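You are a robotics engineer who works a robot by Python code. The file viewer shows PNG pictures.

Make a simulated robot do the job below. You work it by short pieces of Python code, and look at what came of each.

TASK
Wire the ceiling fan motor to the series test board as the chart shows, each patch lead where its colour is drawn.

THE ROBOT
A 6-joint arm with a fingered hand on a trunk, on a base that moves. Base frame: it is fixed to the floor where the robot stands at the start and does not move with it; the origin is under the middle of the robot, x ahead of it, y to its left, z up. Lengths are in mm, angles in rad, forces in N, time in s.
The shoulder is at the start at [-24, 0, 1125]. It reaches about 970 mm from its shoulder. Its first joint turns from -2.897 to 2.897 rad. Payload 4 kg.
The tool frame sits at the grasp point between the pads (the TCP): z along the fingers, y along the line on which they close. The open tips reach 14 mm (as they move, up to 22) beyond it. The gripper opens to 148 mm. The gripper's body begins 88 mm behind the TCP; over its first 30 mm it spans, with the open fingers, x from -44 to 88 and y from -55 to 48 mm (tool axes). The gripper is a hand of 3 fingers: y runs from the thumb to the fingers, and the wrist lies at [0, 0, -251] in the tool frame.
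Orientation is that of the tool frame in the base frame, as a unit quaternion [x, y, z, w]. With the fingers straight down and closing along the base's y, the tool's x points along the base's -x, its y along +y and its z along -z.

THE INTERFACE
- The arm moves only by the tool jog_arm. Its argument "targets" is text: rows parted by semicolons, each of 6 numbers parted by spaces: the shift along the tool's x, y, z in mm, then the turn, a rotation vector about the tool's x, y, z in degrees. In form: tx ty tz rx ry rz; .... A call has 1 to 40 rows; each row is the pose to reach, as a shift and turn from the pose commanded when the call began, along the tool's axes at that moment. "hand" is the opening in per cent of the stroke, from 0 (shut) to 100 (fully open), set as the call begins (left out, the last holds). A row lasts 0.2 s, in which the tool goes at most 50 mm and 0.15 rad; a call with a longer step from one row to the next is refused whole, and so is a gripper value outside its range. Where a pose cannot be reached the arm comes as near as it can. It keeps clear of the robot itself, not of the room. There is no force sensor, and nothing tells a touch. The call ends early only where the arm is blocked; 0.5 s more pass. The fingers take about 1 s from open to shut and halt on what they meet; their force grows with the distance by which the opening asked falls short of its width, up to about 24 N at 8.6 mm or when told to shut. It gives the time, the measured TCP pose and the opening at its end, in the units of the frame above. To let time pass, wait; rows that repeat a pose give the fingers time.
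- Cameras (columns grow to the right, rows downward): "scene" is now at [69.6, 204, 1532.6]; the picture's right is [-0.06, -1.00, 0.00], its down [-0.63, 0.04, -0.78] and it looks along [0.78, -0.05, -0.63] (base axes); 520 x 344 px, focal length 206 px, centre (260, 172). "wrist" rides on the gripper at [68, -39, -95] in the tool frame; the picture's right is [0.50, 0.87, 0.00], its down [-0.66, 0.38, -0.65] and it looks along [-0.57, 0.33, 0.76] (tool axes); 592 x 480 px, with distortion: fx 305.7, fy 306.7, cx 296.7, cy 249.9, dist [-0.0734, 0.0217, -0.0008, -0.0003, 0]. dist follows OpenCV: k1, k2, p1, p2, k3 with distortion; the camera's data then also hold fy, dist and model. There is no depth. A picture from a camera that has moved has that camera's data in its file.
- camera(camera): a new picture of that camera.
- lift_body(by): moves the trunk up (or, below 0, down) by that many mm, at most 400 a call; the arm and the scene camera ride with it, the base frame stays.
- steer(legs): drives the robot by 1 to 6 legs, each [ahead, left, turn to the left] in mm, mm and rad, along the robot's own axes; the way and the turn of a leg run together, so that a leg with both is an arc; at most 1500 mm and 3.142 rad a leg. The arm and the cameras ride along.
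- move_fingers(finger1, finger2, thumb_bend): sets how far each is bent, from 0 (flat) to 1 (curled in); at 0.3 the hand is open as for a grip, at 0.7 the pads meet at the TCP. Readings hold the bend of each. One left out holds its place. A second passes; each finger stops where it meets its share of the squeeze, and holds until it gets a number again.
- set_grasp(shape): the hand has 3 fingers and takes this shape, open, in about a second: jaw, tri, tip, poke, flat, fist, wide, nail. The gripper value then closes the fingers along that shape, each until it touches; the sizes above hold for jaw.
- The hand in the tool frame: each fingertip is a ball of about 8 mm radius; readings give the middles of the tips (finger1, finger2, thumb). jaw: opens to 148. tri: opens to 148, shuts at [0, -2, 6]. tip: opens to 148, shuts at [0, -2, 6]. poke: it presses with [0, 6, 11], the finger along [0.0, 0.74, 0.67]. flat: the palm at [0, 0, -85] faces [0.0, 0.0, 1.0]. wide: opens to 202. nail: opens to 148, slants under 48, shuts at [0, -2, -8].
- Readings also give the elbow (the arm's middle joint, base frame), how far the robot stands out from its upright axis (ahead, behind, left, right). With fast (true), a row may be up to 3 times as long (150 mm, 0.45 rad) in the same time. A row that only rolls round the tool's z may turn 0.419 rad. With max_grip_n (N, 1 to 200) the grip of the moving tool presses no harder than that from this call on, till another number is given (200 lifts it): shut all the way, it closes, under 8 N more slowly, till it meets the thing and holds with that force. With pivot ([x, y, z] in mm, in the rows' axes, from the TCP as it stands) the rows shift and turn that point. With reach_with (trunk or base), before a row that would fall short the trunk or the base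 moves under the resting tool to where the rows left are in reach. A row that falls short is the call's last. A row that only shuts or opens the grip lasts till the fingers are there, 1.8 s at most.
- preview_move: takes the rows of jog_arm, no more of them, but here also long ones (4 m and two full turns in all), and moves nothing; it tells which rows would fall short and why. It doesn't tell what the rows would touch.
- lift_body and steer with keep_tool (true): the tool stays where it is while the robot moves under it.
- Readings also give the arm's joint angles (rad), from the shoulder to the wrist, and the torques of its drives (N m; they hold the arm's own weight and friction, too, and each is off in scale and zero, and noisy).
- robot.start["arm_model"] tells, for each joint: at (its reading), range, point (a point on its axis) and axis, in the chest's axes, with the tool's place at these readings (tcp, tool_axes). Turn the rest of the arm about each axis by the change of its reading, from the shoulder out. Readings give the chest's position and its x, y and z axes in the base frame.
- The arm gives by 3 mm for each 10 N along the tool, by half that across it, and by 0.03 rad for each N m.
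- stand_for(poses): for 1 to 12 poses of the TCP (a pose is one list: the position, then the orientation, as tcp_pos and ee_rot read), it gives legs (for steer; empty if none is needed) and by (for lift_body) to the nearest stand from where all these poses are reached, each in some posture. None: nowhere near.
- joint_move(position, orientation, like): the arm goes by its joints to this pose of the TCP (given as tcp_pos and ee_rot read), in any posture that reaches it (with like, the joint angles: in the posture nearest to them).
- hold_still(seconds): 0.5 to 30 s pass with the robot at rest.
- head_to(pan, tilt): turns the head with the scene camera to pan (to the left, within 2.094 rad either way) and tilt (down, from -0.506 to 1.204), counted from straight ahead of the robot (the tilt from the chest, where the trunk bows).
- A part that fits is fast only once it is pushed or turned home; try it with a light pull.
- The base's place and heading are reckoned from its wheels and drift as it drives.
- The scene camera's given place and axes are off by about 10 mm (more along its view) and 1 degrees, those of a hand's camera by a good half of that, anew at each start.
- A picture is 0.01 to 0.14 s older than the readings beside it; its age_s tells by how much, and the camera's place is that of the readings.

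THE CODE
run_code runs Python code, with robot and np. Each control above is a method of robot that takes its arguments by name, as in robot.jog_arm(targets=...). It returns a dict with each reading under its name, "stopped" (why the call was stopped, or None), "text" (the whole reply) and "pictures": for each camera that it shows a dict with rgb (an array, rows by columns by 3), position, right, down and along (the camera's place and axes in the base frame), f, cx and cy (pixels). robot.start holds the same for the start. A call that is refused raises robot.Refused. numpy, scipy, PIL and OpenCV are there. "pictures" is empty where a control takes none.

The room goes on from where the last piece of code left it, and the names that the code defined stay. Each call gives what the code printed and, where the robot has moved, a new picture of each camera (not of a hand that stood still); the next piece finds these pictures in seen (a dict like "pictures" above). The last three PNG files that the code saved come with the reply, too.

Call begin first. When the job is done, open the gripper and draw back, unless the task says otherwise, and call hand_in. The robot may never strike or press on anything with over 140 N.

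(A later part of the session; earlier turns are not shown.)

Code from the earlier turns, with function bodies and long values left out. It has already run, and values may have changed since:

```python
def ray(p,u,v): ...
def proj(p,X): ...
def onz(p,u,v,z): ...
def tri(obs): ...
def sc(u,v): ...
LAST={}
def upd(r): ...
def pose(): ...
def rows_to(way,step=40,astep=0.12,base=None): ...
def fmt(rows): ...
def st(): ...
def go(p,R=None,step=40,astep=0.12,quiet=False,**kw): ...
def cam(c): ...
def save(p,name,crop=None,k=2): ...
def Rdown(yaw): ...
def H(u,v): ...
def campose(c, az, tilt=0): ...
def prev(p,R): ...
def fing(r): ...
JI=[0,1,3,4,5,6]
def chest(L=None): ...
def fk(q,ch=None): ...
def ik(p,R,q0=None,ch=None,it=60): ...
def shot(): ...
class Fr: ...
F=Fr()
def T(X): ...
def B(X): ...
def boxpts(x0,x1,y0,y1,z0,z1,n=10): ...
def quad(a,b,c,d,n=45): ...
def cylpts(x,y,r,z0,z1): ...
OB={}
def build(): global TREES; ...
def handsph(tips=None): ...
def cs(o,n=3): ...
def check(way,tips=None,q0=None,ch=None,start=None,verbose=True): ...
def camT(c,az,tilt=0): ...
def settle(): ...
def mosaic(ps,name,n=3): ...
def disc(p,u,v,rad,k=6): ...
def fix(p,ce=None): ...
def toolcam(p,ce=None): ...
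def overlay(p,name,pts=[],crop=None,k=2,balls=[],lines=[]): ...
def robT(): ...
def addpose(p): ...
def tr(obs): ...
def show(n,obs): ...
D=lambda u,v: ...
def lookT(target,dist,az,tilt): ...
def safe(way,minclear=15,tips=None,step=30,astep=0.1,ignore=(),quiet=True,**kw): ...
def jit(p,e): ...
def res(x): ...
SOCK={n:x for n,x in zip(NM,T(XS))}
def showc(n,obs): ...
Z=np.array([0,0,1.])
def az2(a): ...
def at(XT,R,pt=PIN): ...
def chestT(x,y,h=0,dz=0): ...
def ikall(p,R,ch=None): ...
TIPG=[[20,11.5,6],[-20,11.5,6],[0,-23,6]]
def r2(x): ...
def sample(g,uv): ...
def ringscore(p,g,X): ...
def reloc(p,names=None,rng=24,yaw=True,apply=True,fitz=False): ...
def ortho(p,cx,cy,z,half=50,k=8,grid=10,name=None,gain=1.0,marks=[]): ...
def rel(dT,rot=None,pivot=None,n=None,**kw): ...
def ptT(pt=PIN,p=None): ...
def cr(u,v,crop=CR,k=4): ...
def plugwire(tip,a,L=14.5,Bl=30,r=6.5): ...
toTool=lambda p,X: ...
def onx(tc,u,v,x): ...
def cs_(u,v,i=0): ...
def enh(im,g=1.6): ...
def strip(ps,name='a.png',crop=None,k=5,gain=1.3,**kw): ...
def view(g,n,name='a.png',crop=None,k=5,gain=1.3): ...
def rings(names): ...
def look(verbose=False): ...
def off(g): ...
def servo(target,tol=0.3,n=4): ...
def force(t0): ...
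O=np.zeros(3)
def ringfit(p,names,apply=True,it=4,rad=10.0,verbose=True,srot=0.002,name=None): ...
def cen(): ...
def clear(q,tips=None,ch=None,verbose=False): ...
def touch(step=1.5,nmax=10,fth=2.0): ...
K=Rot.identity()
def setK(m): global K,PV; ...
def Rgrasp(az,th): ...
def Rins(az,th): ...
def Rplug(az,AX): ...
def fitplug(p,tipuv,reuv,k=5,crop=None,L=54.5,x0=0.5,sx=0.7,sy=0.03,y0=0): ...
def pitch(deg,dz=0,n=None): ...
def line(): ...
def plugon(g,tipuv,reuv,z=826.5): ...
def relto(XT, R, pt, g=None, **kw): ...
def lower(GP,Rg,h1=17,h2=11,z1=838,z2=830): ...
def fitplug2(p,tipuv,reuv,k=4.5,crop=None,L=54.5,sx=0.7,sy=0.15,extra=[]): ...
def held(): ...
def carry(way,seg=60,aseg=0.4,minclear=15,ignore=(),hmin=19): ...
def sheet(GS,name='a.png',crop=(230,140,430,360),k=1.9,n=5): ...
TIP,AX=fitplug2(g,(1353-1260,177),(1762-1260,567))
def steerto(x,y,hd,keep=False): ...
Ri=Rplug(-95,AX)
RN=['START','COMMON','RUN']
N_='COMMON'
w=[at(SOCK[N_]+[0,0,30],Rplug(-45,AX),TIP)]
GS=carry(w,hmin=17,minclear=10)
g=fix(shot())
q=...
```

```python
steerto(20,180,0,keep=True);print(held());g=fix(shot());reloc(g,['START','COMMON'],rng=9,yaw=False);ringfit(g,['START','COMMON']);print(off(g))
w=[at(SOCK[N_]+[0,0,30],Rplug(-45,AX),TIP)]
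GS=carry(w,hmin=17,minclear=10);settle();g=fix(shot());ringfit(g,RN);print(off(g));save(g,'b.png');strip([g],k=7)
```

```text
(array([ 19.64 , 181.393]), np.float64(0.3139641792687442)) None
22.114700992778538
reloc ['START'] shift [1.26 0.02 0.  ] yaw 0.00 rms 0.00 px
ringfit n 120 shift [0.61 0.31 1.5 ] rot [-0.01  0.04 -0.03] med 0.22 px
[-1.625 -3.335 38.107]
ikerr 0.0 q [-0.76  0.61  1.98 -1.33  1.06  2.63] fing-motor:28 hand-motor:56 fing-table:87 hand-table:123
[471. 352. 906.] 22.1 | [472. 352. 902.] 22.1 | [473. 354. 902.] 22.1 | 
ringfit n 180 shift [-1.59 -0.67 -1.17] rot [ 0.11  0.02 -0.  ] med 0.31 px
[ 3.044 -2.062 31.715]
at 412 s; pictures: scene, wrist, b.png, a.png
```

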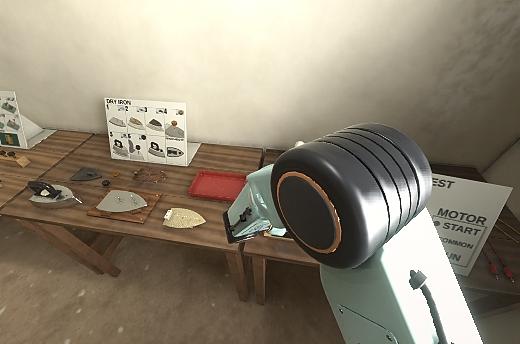

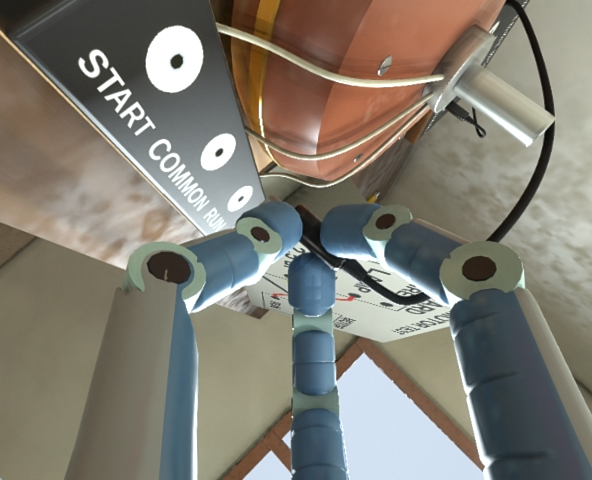

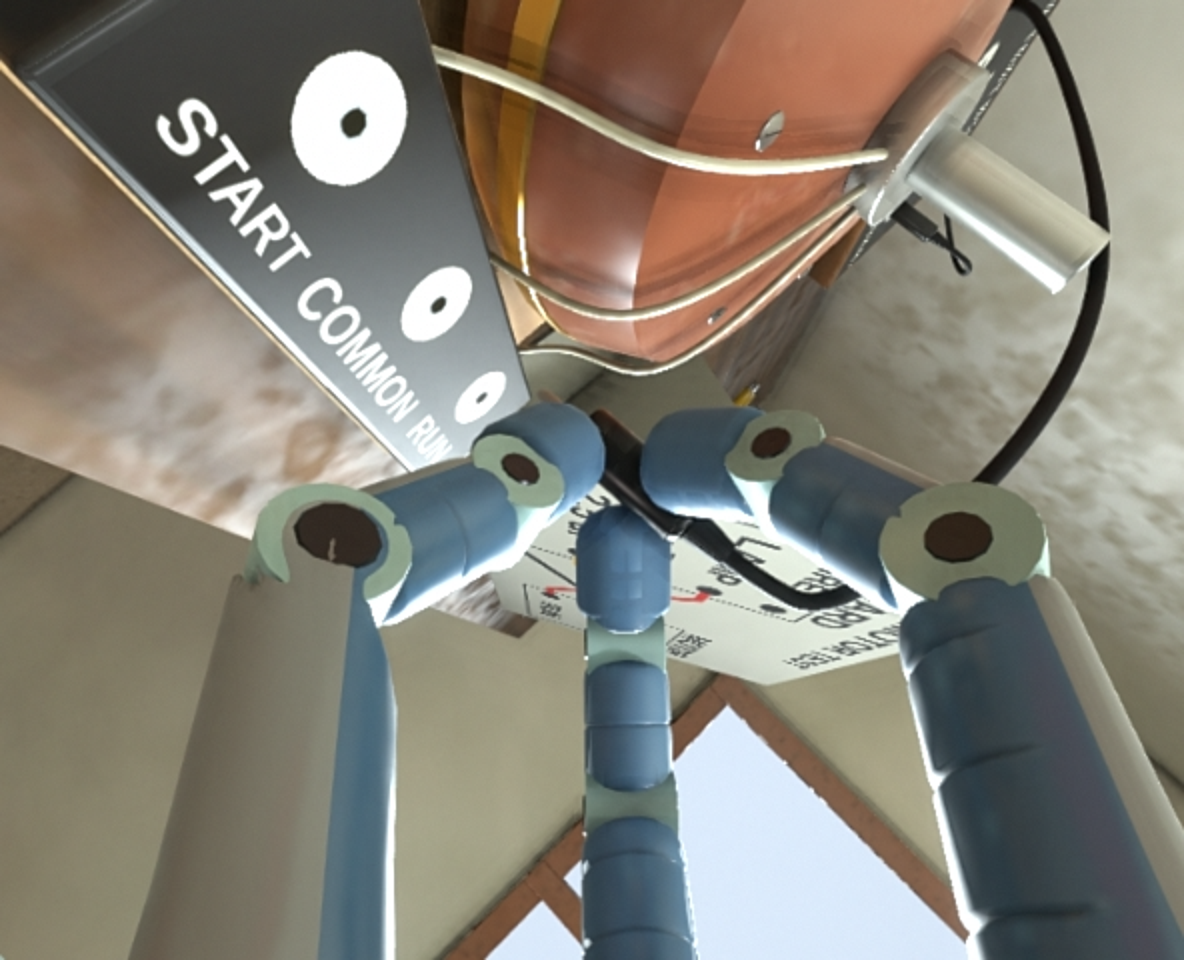

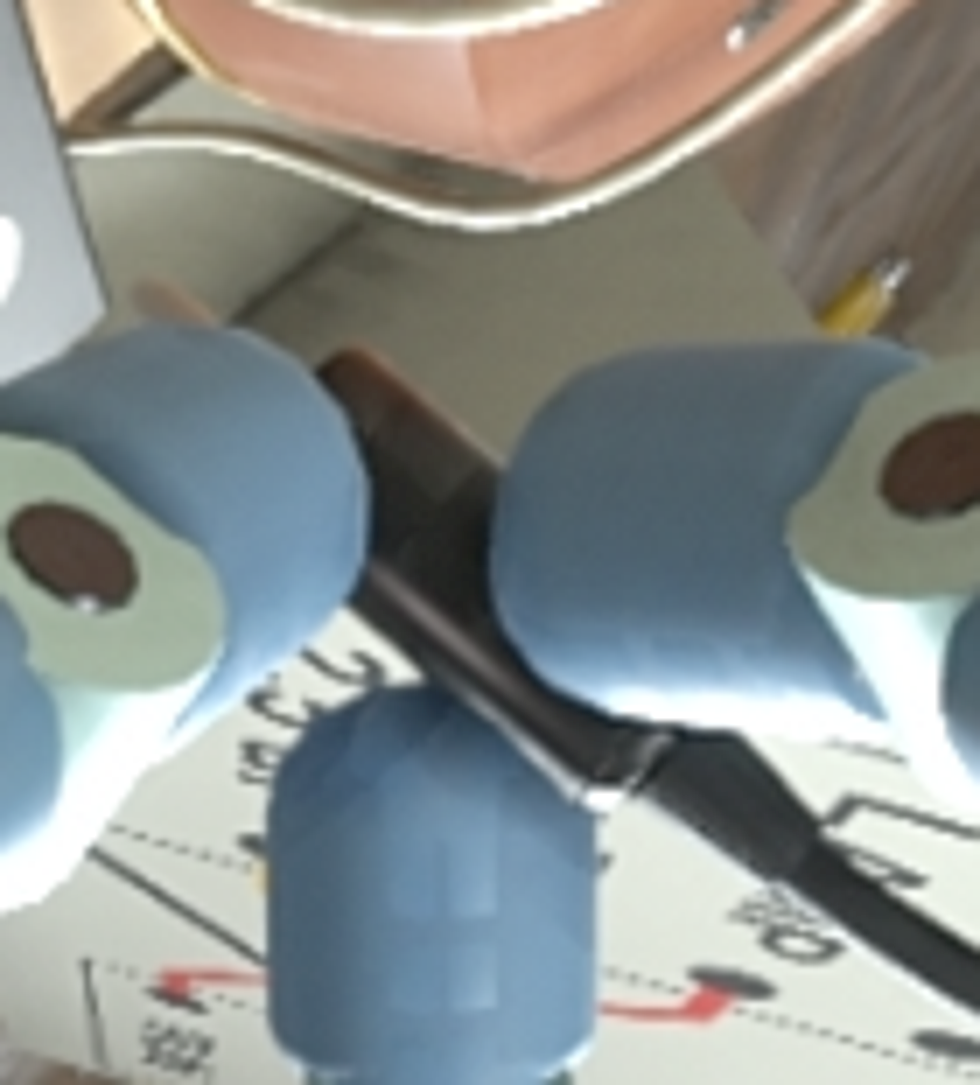

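```python
TIP,AX=fitplug2(g,(138,288),(803,862),k=7)
RN=['COMMON','START','RUN']
relto(SOCK[N_]+[0,0,8],Rplug(-45,AX),TIP,g);settle();g=servo(np.array([0,0,3.0]),tol=0.4);print(F.R.inv().apply(g['R'].apply(AX)));line()
view(g,N_,crop=(225,150,385,310),k=5.5)
```

```text
tip [  0.067 -22.662  26.145] axis [ 0.018 -0.877  0.48 ] theta 61.3 skew 1.0 res [ 0.   0.  -0.  -0.  -0.   0.1] dist [13.4 13.5 14.5] pinch 34.4 from tip
servo [-0.179 -0.187  3.301]
[ 0.002 -0.001 -1.   ]
[473.9 354.8 906.8] w 7.8 [[10.7, 4.2, 3.1], [-9.3, 3.8, 2.8], [0.2, -15.3, 5.6]] [0.7, 0.7, 0.66] [-1.83, -19.95, 0.19, -3.64, -0.32, 0.92, 0.11]
at 415 s; pictures: scene, wrist, a.png
```

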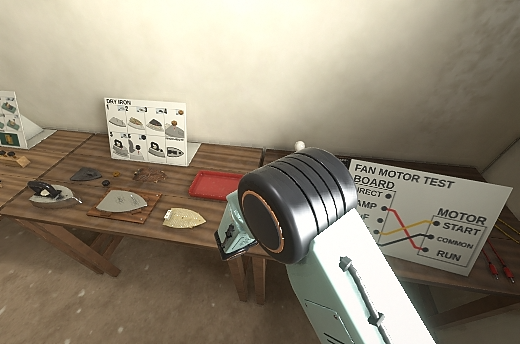

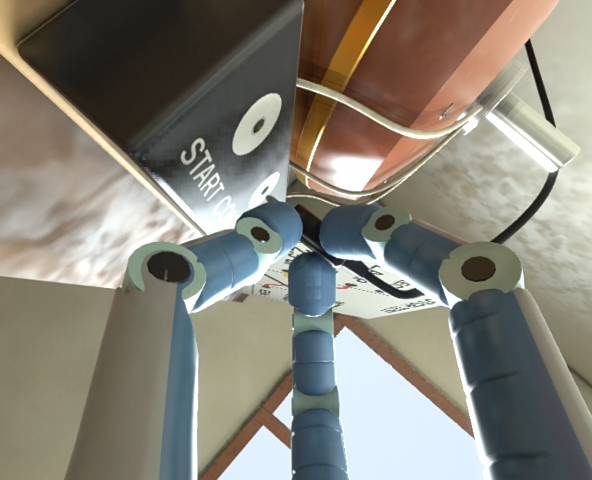

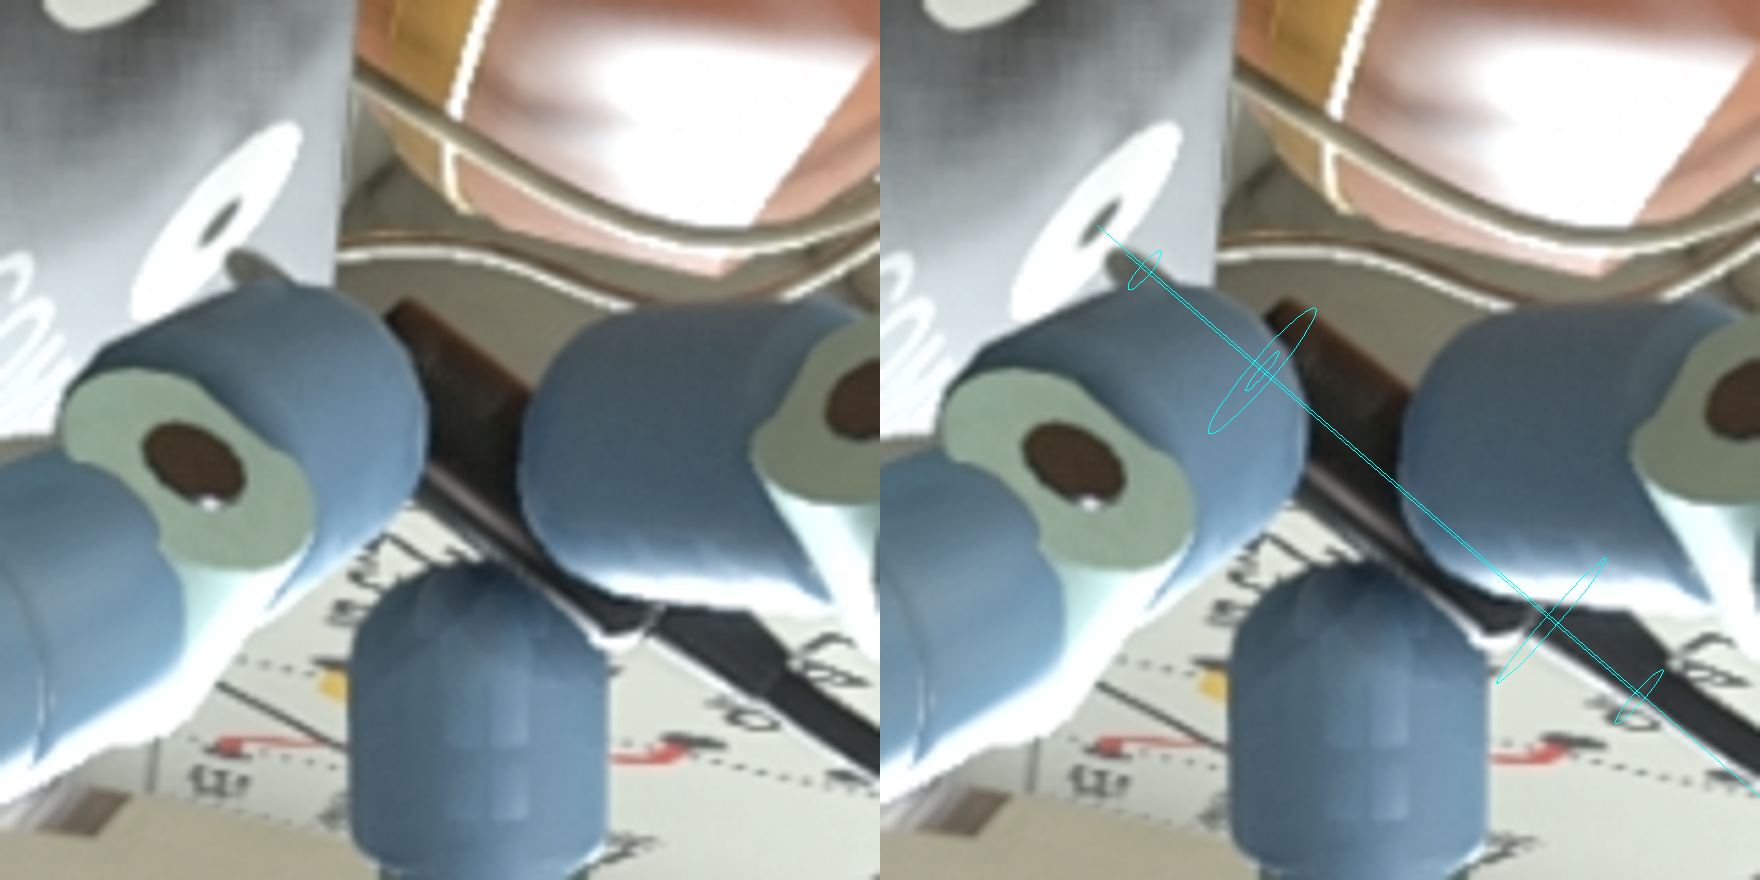

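```python
TIP,AX=fitplug2(g,(228,257),(772,682),k=5.5,crop=(225,150,385,310));print(off(g))
GS=[];t0=np.array(LAST['joint torques'])
for zt in (1.2,-0.3,-1.8,-3.2):
    e=off(g);rel([-e[0],-e[1],zt-e[2]]);g=look();print(off(g),force(t0),held());GS.append(g)
strip(GS,crop=(245,165,325,245),k=6)
```

```text
tip [ -1.159 -23.692  26.581] axis [-0.046 -0.87   0.491] theta 60.6 skew -2.6 res [-0.  -0.   0.   0.   0.1 -0.3] dist [12.2 12.1 14.2] pinch 35.8 from tip
[-1.136 -0.99   2.209]
[-0.862  0.503  1.241] [-0.5  0.3  0.3] 20.006249023742555
[ 0.856 -0.637 -0.597] [ 0.1 -0.4  0.1] 20.006249023742555
[ 0.786 -0.207 -1.256] [ 0.1 -0.7  0.5] 20.006249023742555
[-0.102 -0.455 -3.486] [ 0.5 -0.5  0.9] 20.006249023742555
at 417 s; pictures: scene, wrist, a.png
```

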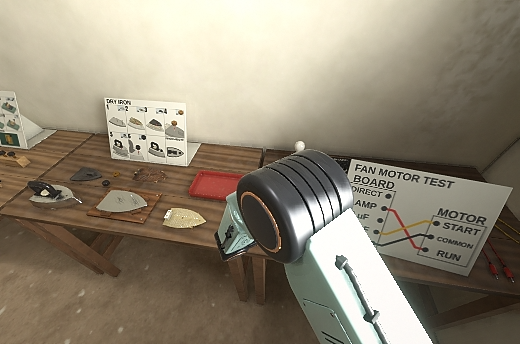

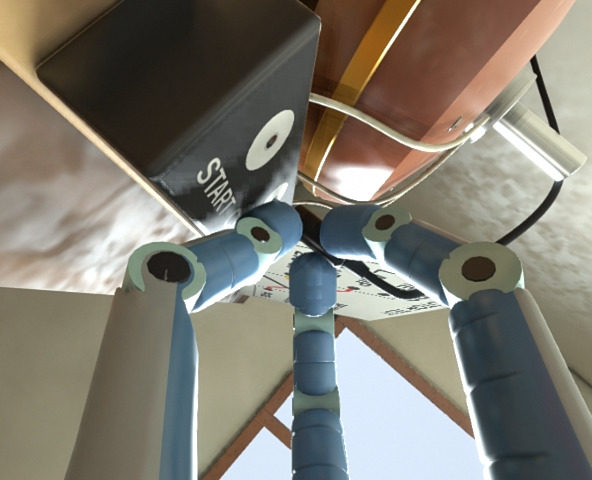

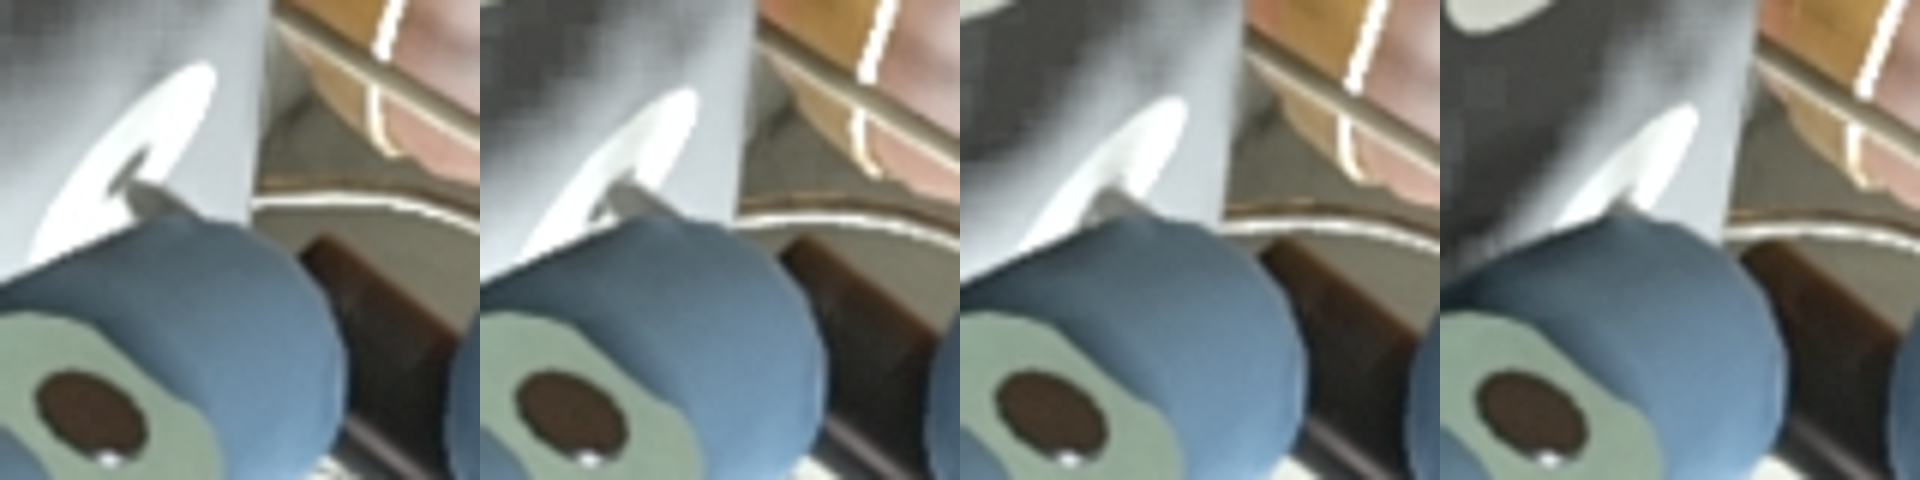

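```python
PV=TIP-33*AX;print(PV,ptT(PV,g)-SOCK[N_]);GS=[g]
for i in range(3):
    e=ptT(PV,g)-SOCK[N_];p0,R0=pose();ax=F.R.inv().apply(R0.apply(K.inv().apply([1,0,0])))
    rel([-0.5*e[0],-0.5*e[1],max(24.5-e[2],-1.6)],rot=ax*7,pivot=PV,n=3);g=look();print(ptT(PV,g)-SOCK[N_],force(t0),held());GS.append(g)
strip(GS,crop=(245,160,385,310),k=3.4)
```

```text
[ 0.347  5.021 10.386] [ 1.046  1.437 29.44 ]
[ 0.198  1.847 26.898] [-0.1 -0.9  1.6] 21.51139233057684
[-0.847  2.139 26.13 ] [-0.9  0.1  4.3] 20.600485431173706
[-0.603  1.745 23.805] [-1.7 -0.5  1.4] 12.7534309109353
at 420 s; pictures: scene, wrist, a.png
```

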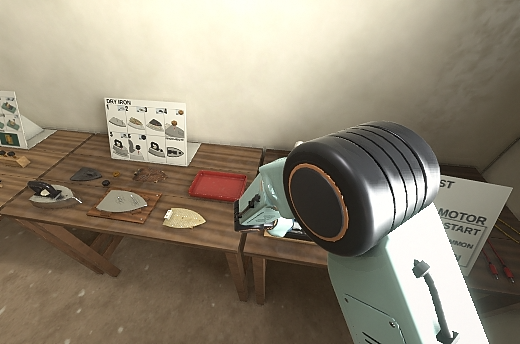

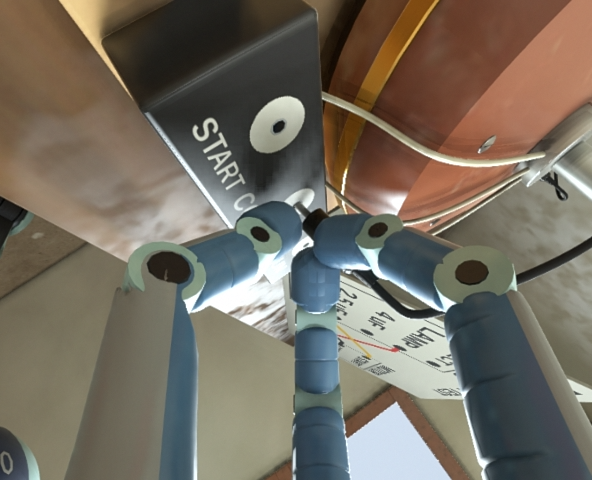

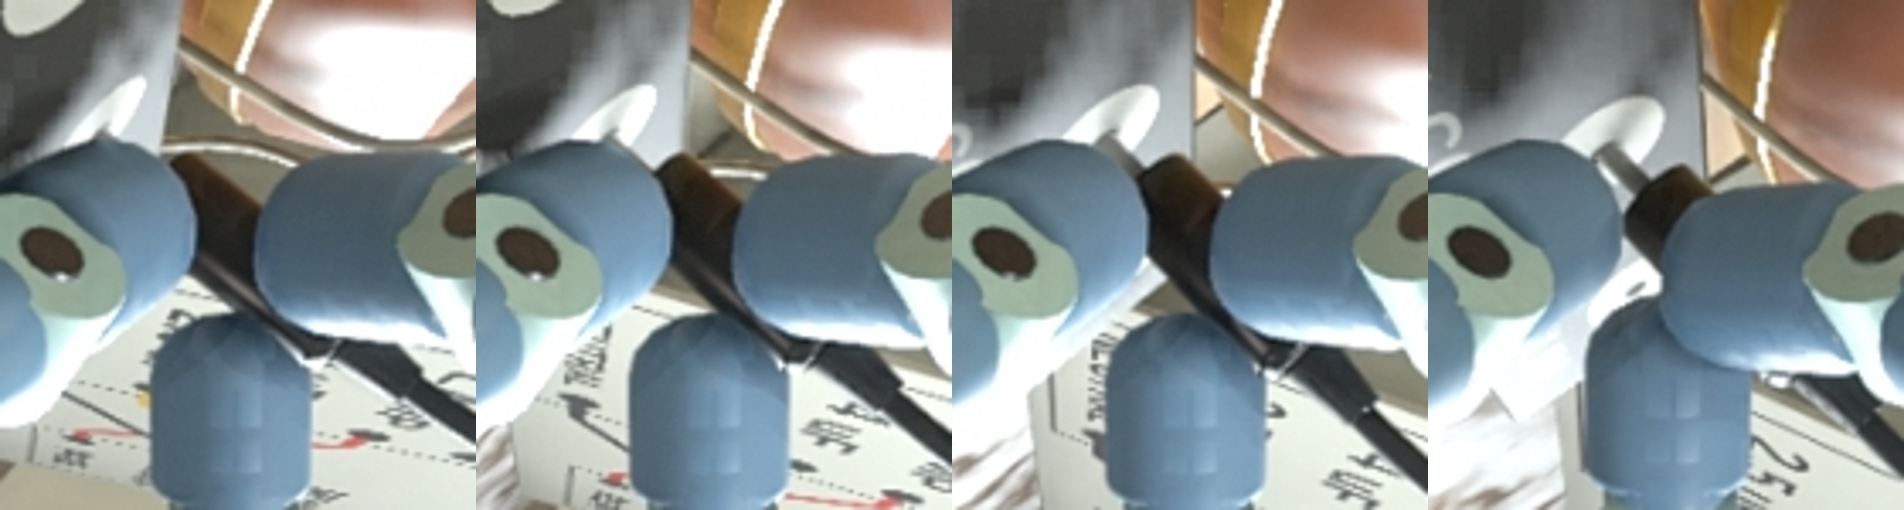

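```python
rel(-az2(-45)*14+[0,0,10],n=4);upd(robot.jog_arm(targets='0 0 0 0 0 0',hand=20));rel([0,0,25],hand=32);settle();g=look(True);line();save(g,'a.png')
```

```text
ringfit n 174 shift [ 0.25  0.93 -0.02] rot [ 0.08 -0.   -0.08] med 0.34 px
[460.4 362.3 930.7] w 46.8 [[26.8, 16.4, 5.3], [-27.6, 16.3, 5.8], [-1.1, -32.0, 6.3]] [0.57, 0.57, 0.57] [-1.49, -18.07, 0.33, -4.85, -0.38, 0.48, 0.1]
at 424 s; pictures: scene, wrist, a.png
```

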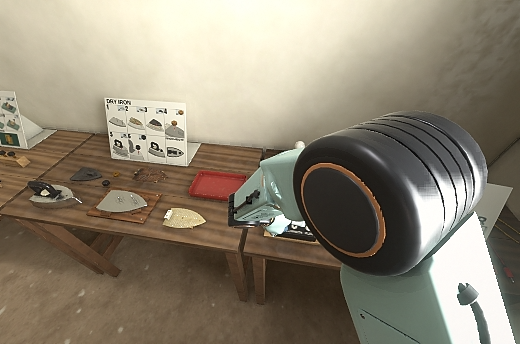

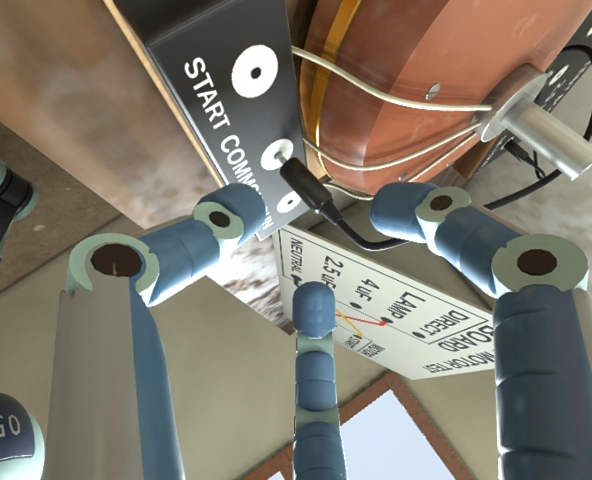

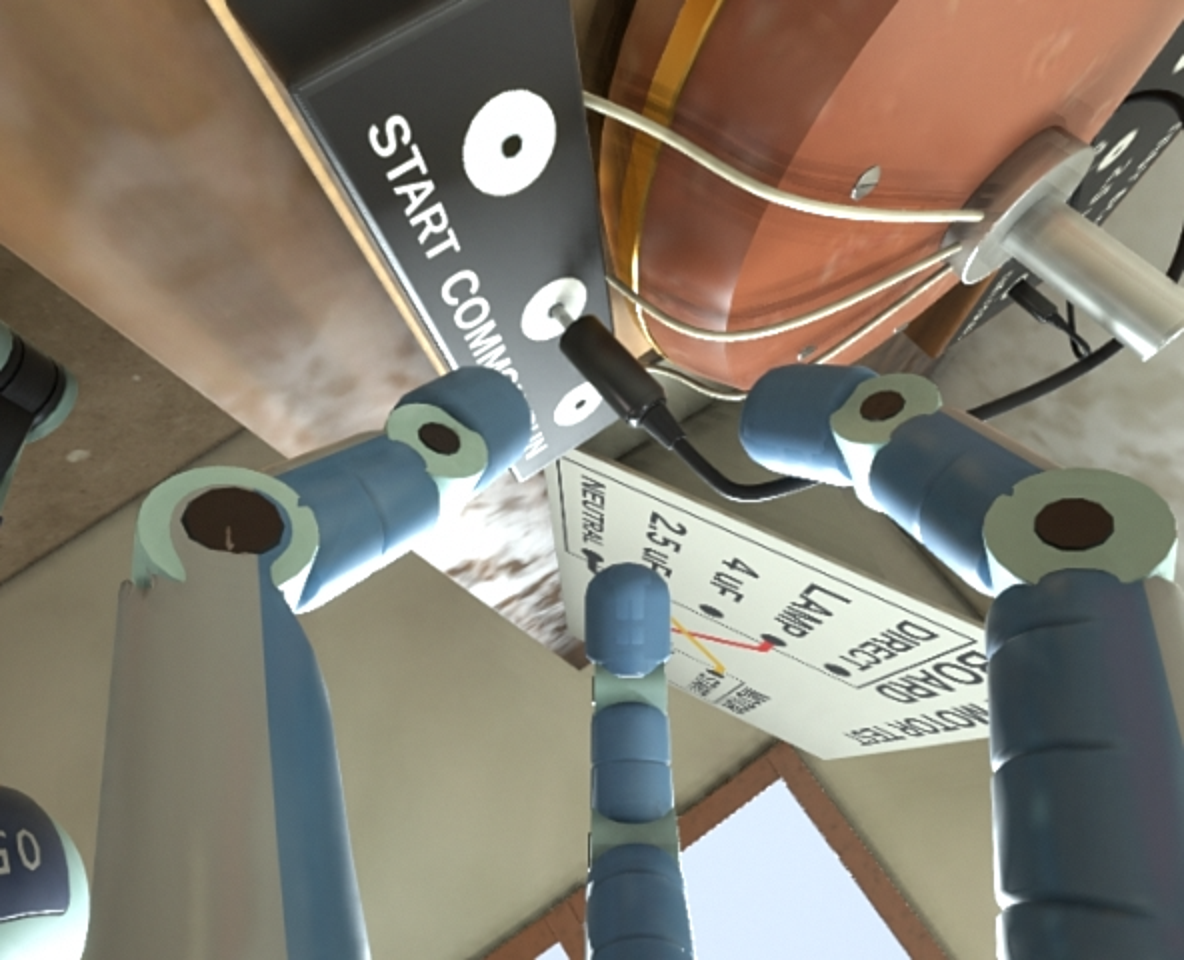

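```python
setK(0)
def hover(az,h=80,mid=None):
    Rv=Rins(az,0);w=[at(SOCK[N_]+[0,0,h],Rv,O)];check(w);safe(w,minclear=8,step=15,astep=0.08);settle();g=look(True);print(ptT(O,g)-SOCK[N_]);save(g,'a.png');return g
rel([0,0,20]);g=hover(-22)
q,e=ik(*at(SOCK[N_]+[0,0,26],Rins(-22,0),O));print(q[JI].round(2),cs(clear(q,TIPG),4))
```

```text
ikerr 0.0 q [-0.36  0.45  1.77 -0.07  0.8   0.79] fing-motor:37 hand-motor:97 fing-table:102 fing-chart:113
ringfit n 167 shift [ 0.28 -1.6   1.2 ] rot [ 0.   -0.01 -0.07] med 0.27 px
[-0.783 -1.099 78.378]
[-0.35  0.54  1.79 -0.07  0.68  0.79] fing-motor:-6 fing-table:63 hand-motor:66 fing-chart:99
at 428 s; pictures: scene, wrist, a.png
```

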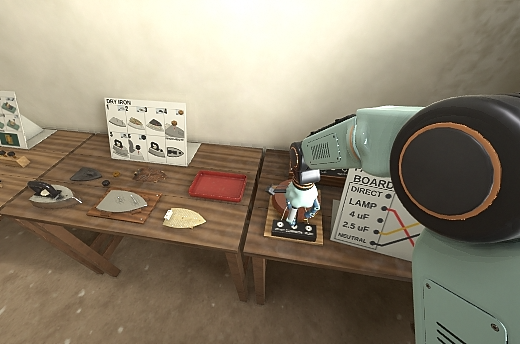

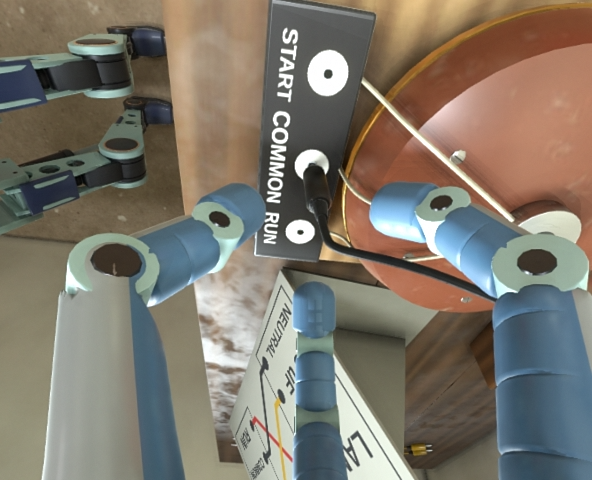

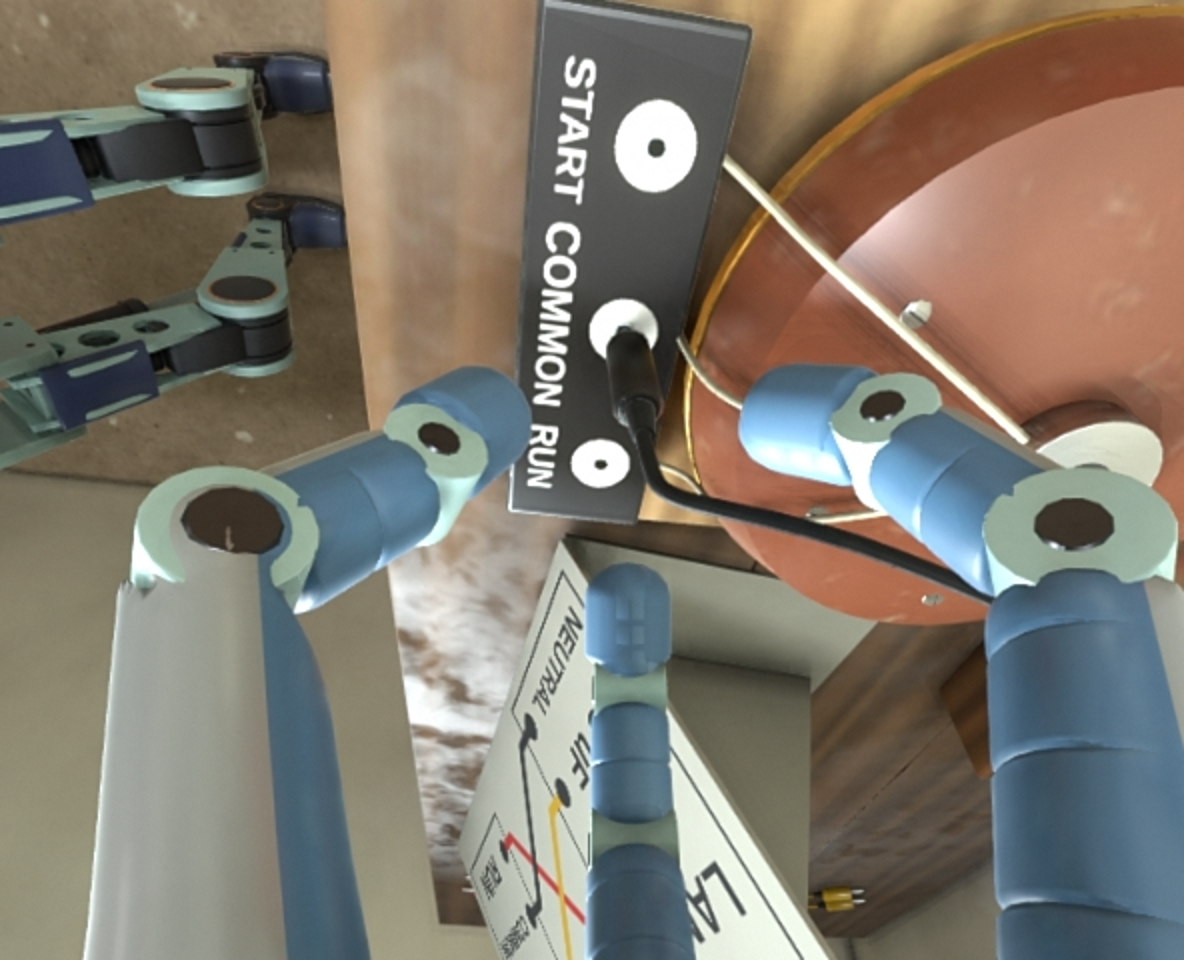

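```python
def grip3(az,h=35,hand=20):
    Rv=Rins(az,0);g=look();relto(SOCK[N_]+[0,0,h+14],Rv,O,g,hand=hand);settle();g=look();relto(SOCK[N_]+[0,0,h],Rv,O,g);settle();g0=look();print(ptT(O,g0)-SOCK[N_])
    upd(robot.jog_arm(targets='0 0 0 0 0 0',hand=0,max_grip_n=200));settle();line();g=look();strip([g0,g],crop=(220,120,440,340),k=4,name='b.png');return g
def push(g,fmax=19,n=14):
    global t0
    t0=np.array(LAST['joint torques']);GS=[g];print(ptT(cen(),g)-SOCK[N_])
    for i in range(n):
        e=ptT(cen(),g)-SOCK[N_]
        if e[2]<16.5: print('too low');break
        rel([-0.4*e[0],-0.4*e[1],-2]);settle();g=look();f=force(t0);print(ptT(cen(),g)-SOCK[N_],f);GS.append(g)
        if f[2]>fmax:break
    sheet(GS[-10:],crop=(275,180,355,300),k=4);return g
g=grip3(-8);g=push(g)
```

```text
[ 0.491 -0.261 34.882]
[477.8 354.4 891.8] w 9.8 [[8.1, 3.1, 4.6], [-12.1, 5.8, 6.6], [-0.2, -10.5, 4.6]] [0.7, 0.68, 0.67] [-1.05, -19.52, 0.29, -5.21, 0.08, 0.22, 0.1]
[ 0.006 -1.626 29.439]
[-0.144 -1.009 27.941] [ 0.1 -0.8  3.6]
[-0.132 -0.375 25.806] [ 0.2 -1.5  3.3]
[ 0.064 -0.228 24.695] [-0.1 -1.5  3.7]
[ 0.764 -0.406 23.71 ] [-1.2 -1.1  6. ]
[ 0.452  0.004 22.979] [-1.1 -2.5  8.8]
[ 0.822  0.303 22.105] [ 0.1 -2.6  9.3]
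[ 1.047  0.424 19.325] [-0.4 -3.1  8.7]
[ 0.65  -0.03  17.986] [ 0.4 -1.9  8.7]
[ 0.646 -0.349 17.436] [ 0.7 -1.4 11.7]
[ 0.679 -0.188 17.12 ] [-1.1 -3.2 16.8]
[-0.034  0.069 16.681] [ 2.5 -3.1 19.4]
at 444 s; pictures: scene, wrist, b.png, a.png
```

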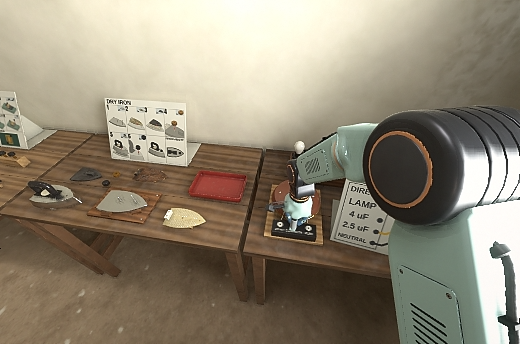

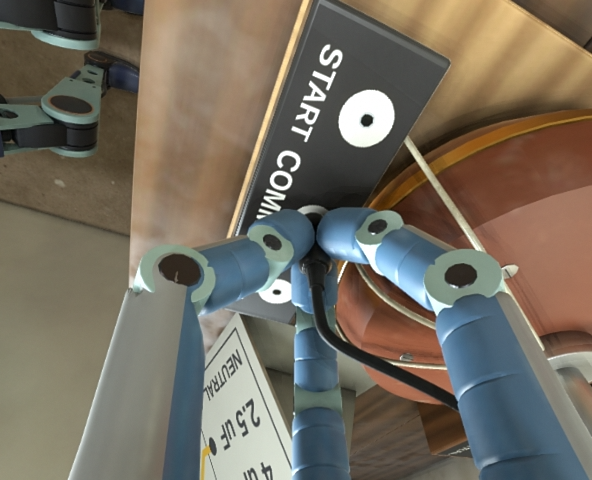

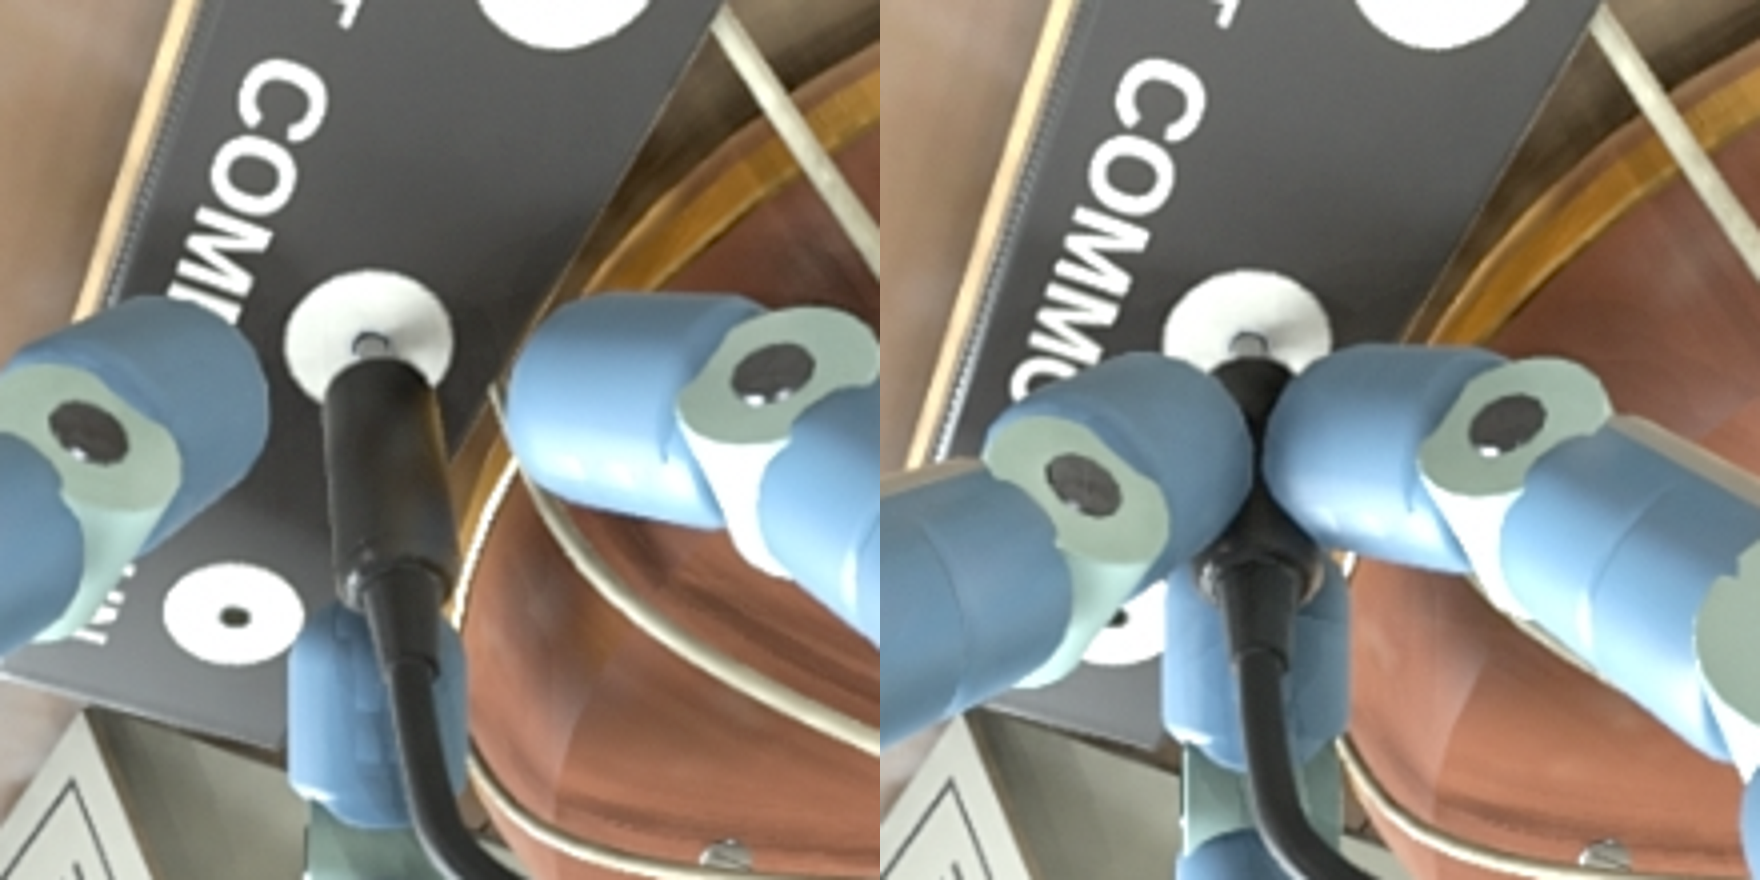

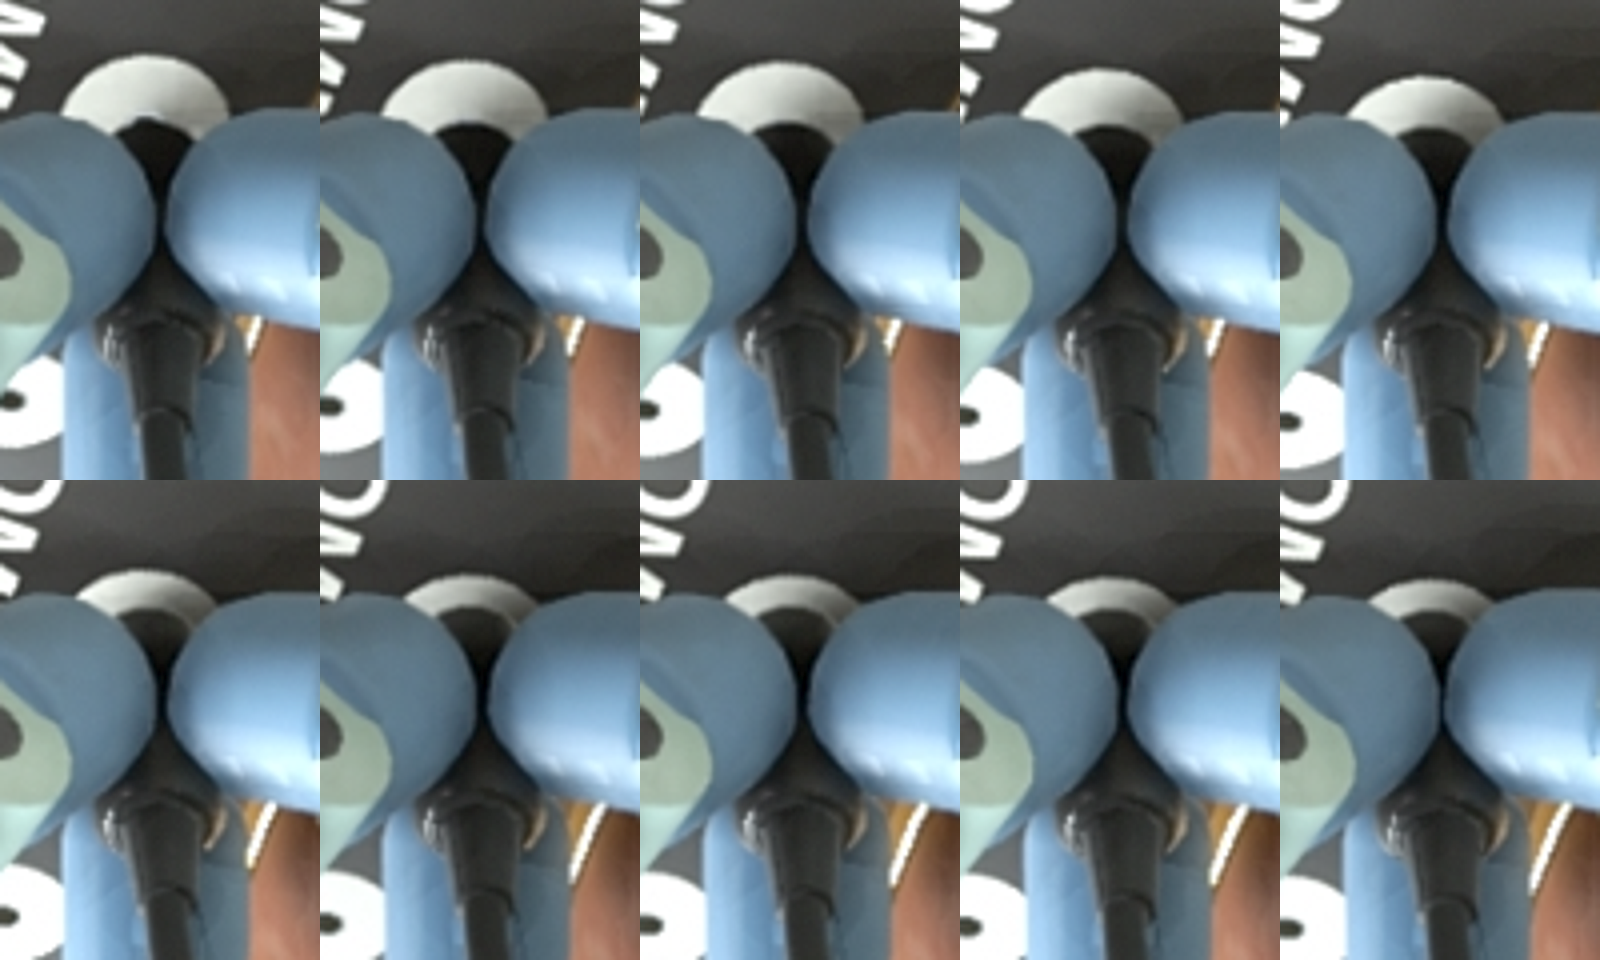

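```python
def finish(hand=20):
    for i in range(9):
        rel([0,0,2]);g=look();f=force(t0);print(ptT(cen(),g)-SOCK[N_],f)
        if f[2]<-1.5:break
    rel([0,0,-1.5]);upd(robot.jog_arm(targets='0 0 0 0 0 0',hand=hand));settle();g=look()
    overlay(g,'b.png',crop=(270,170,360,320),k=6,lines=plugwire(B(SOCK[N_]-[0,0,14.5]),-Z)[2:]);return g
g=finish()
rel([0,0,35]);rel([0,0,70],hand=40)
w=[at([480,340,1100],Rins(-8,0),O),camT([600,320,1260],45,0)];check(w);safe(w,hand=100);settle();g=fix(shot());save(g,'a.png')
```

```text
[-0.015 -0.064 16.724] [ 3.6 -0.2 13.3]
[-0.041 -0.159 16.834] [ 0.9 -0.4 12.4]
[ 0.011 -0.181 17.19 ] [ 1.5 -0.3  8.3]
[ 0.001 -0.193 17.523] [ 1.8 -0.2  4. ]
[ 0.057 -0.16  17.771] [ 2.4 -0.  -0.4]
[-0.368 -0.507 17.905] [ 3.2 -0.2 -3.9]
ikerr 0.0 q [-0.05  0.23  1.71  0.79  0.66  0.82] fing-motor:95 fing-chart:104 hand-chart:132 hand-motor:162
at 456 s; pictures: scene, wrist, b.png, a.png
```

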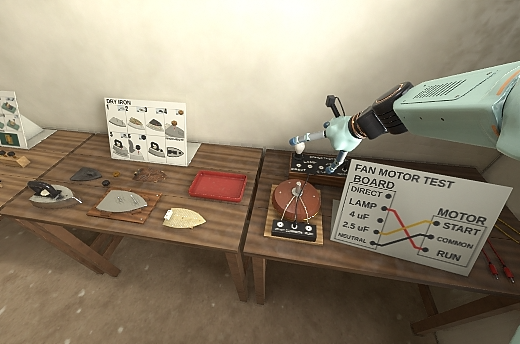

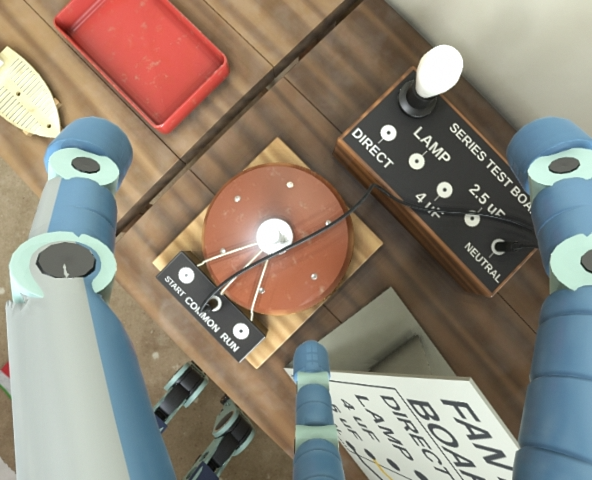

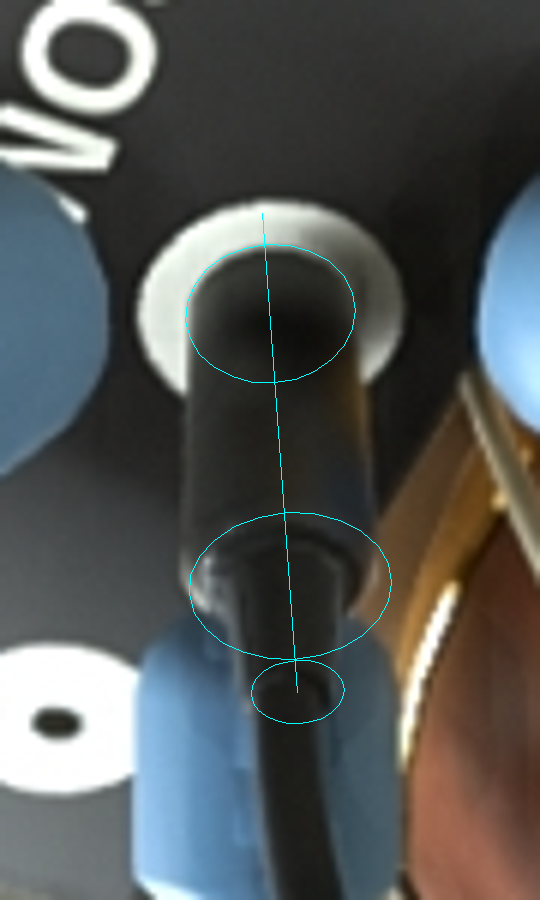

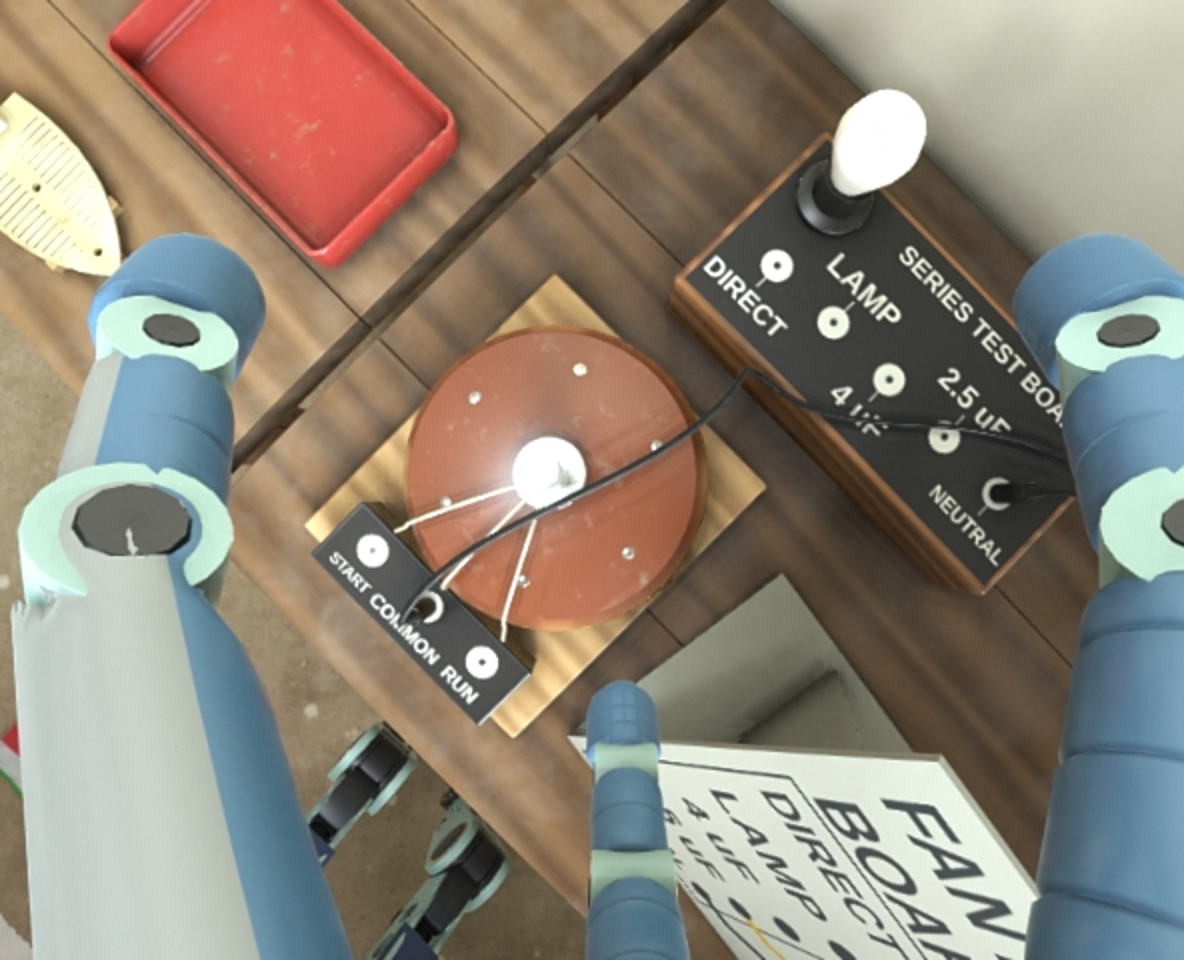

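```python
gA=g;RN=['LAMP','4uF','DIRECT','START','RUN'];reloc(gA,RN,rng=3)
OB['plugC']=cylpts(472,354,7,870,915);build()
safe([camT([600,300,1370],45,0)],minclear=40)
steerto(200,-60,0)
w=[camT([740,160,1250],70,10)];check(w);safe(w,minclear=30);settle();gB=fix(shot());reloc(gB,RN,rng=6);save(gB,'a.png')
```

```text
reloc ['LAMP', '4uF', 'DIRECT', 'START', 'RUN'] shift [-0.54 -0.4   0.  ] yaw -0.09 rms 0.04 px
(array([192.988, -59.793]), np.float64(-0.3935715285002104)) None
ikerr 0.0 q [-0.13  0.34  1.66  1.09  0.88  0.31] fing-backwall:102 fing-chart:106 hand-chart:118 fing-plugN:135
reloc ['LAMP', '4uF', 'DIRECT'] shift [0.21 1.35 0.  ] yaw -0.16 rms 0.05 px
at 462 s; pictures: scene, wrist, a.png
```

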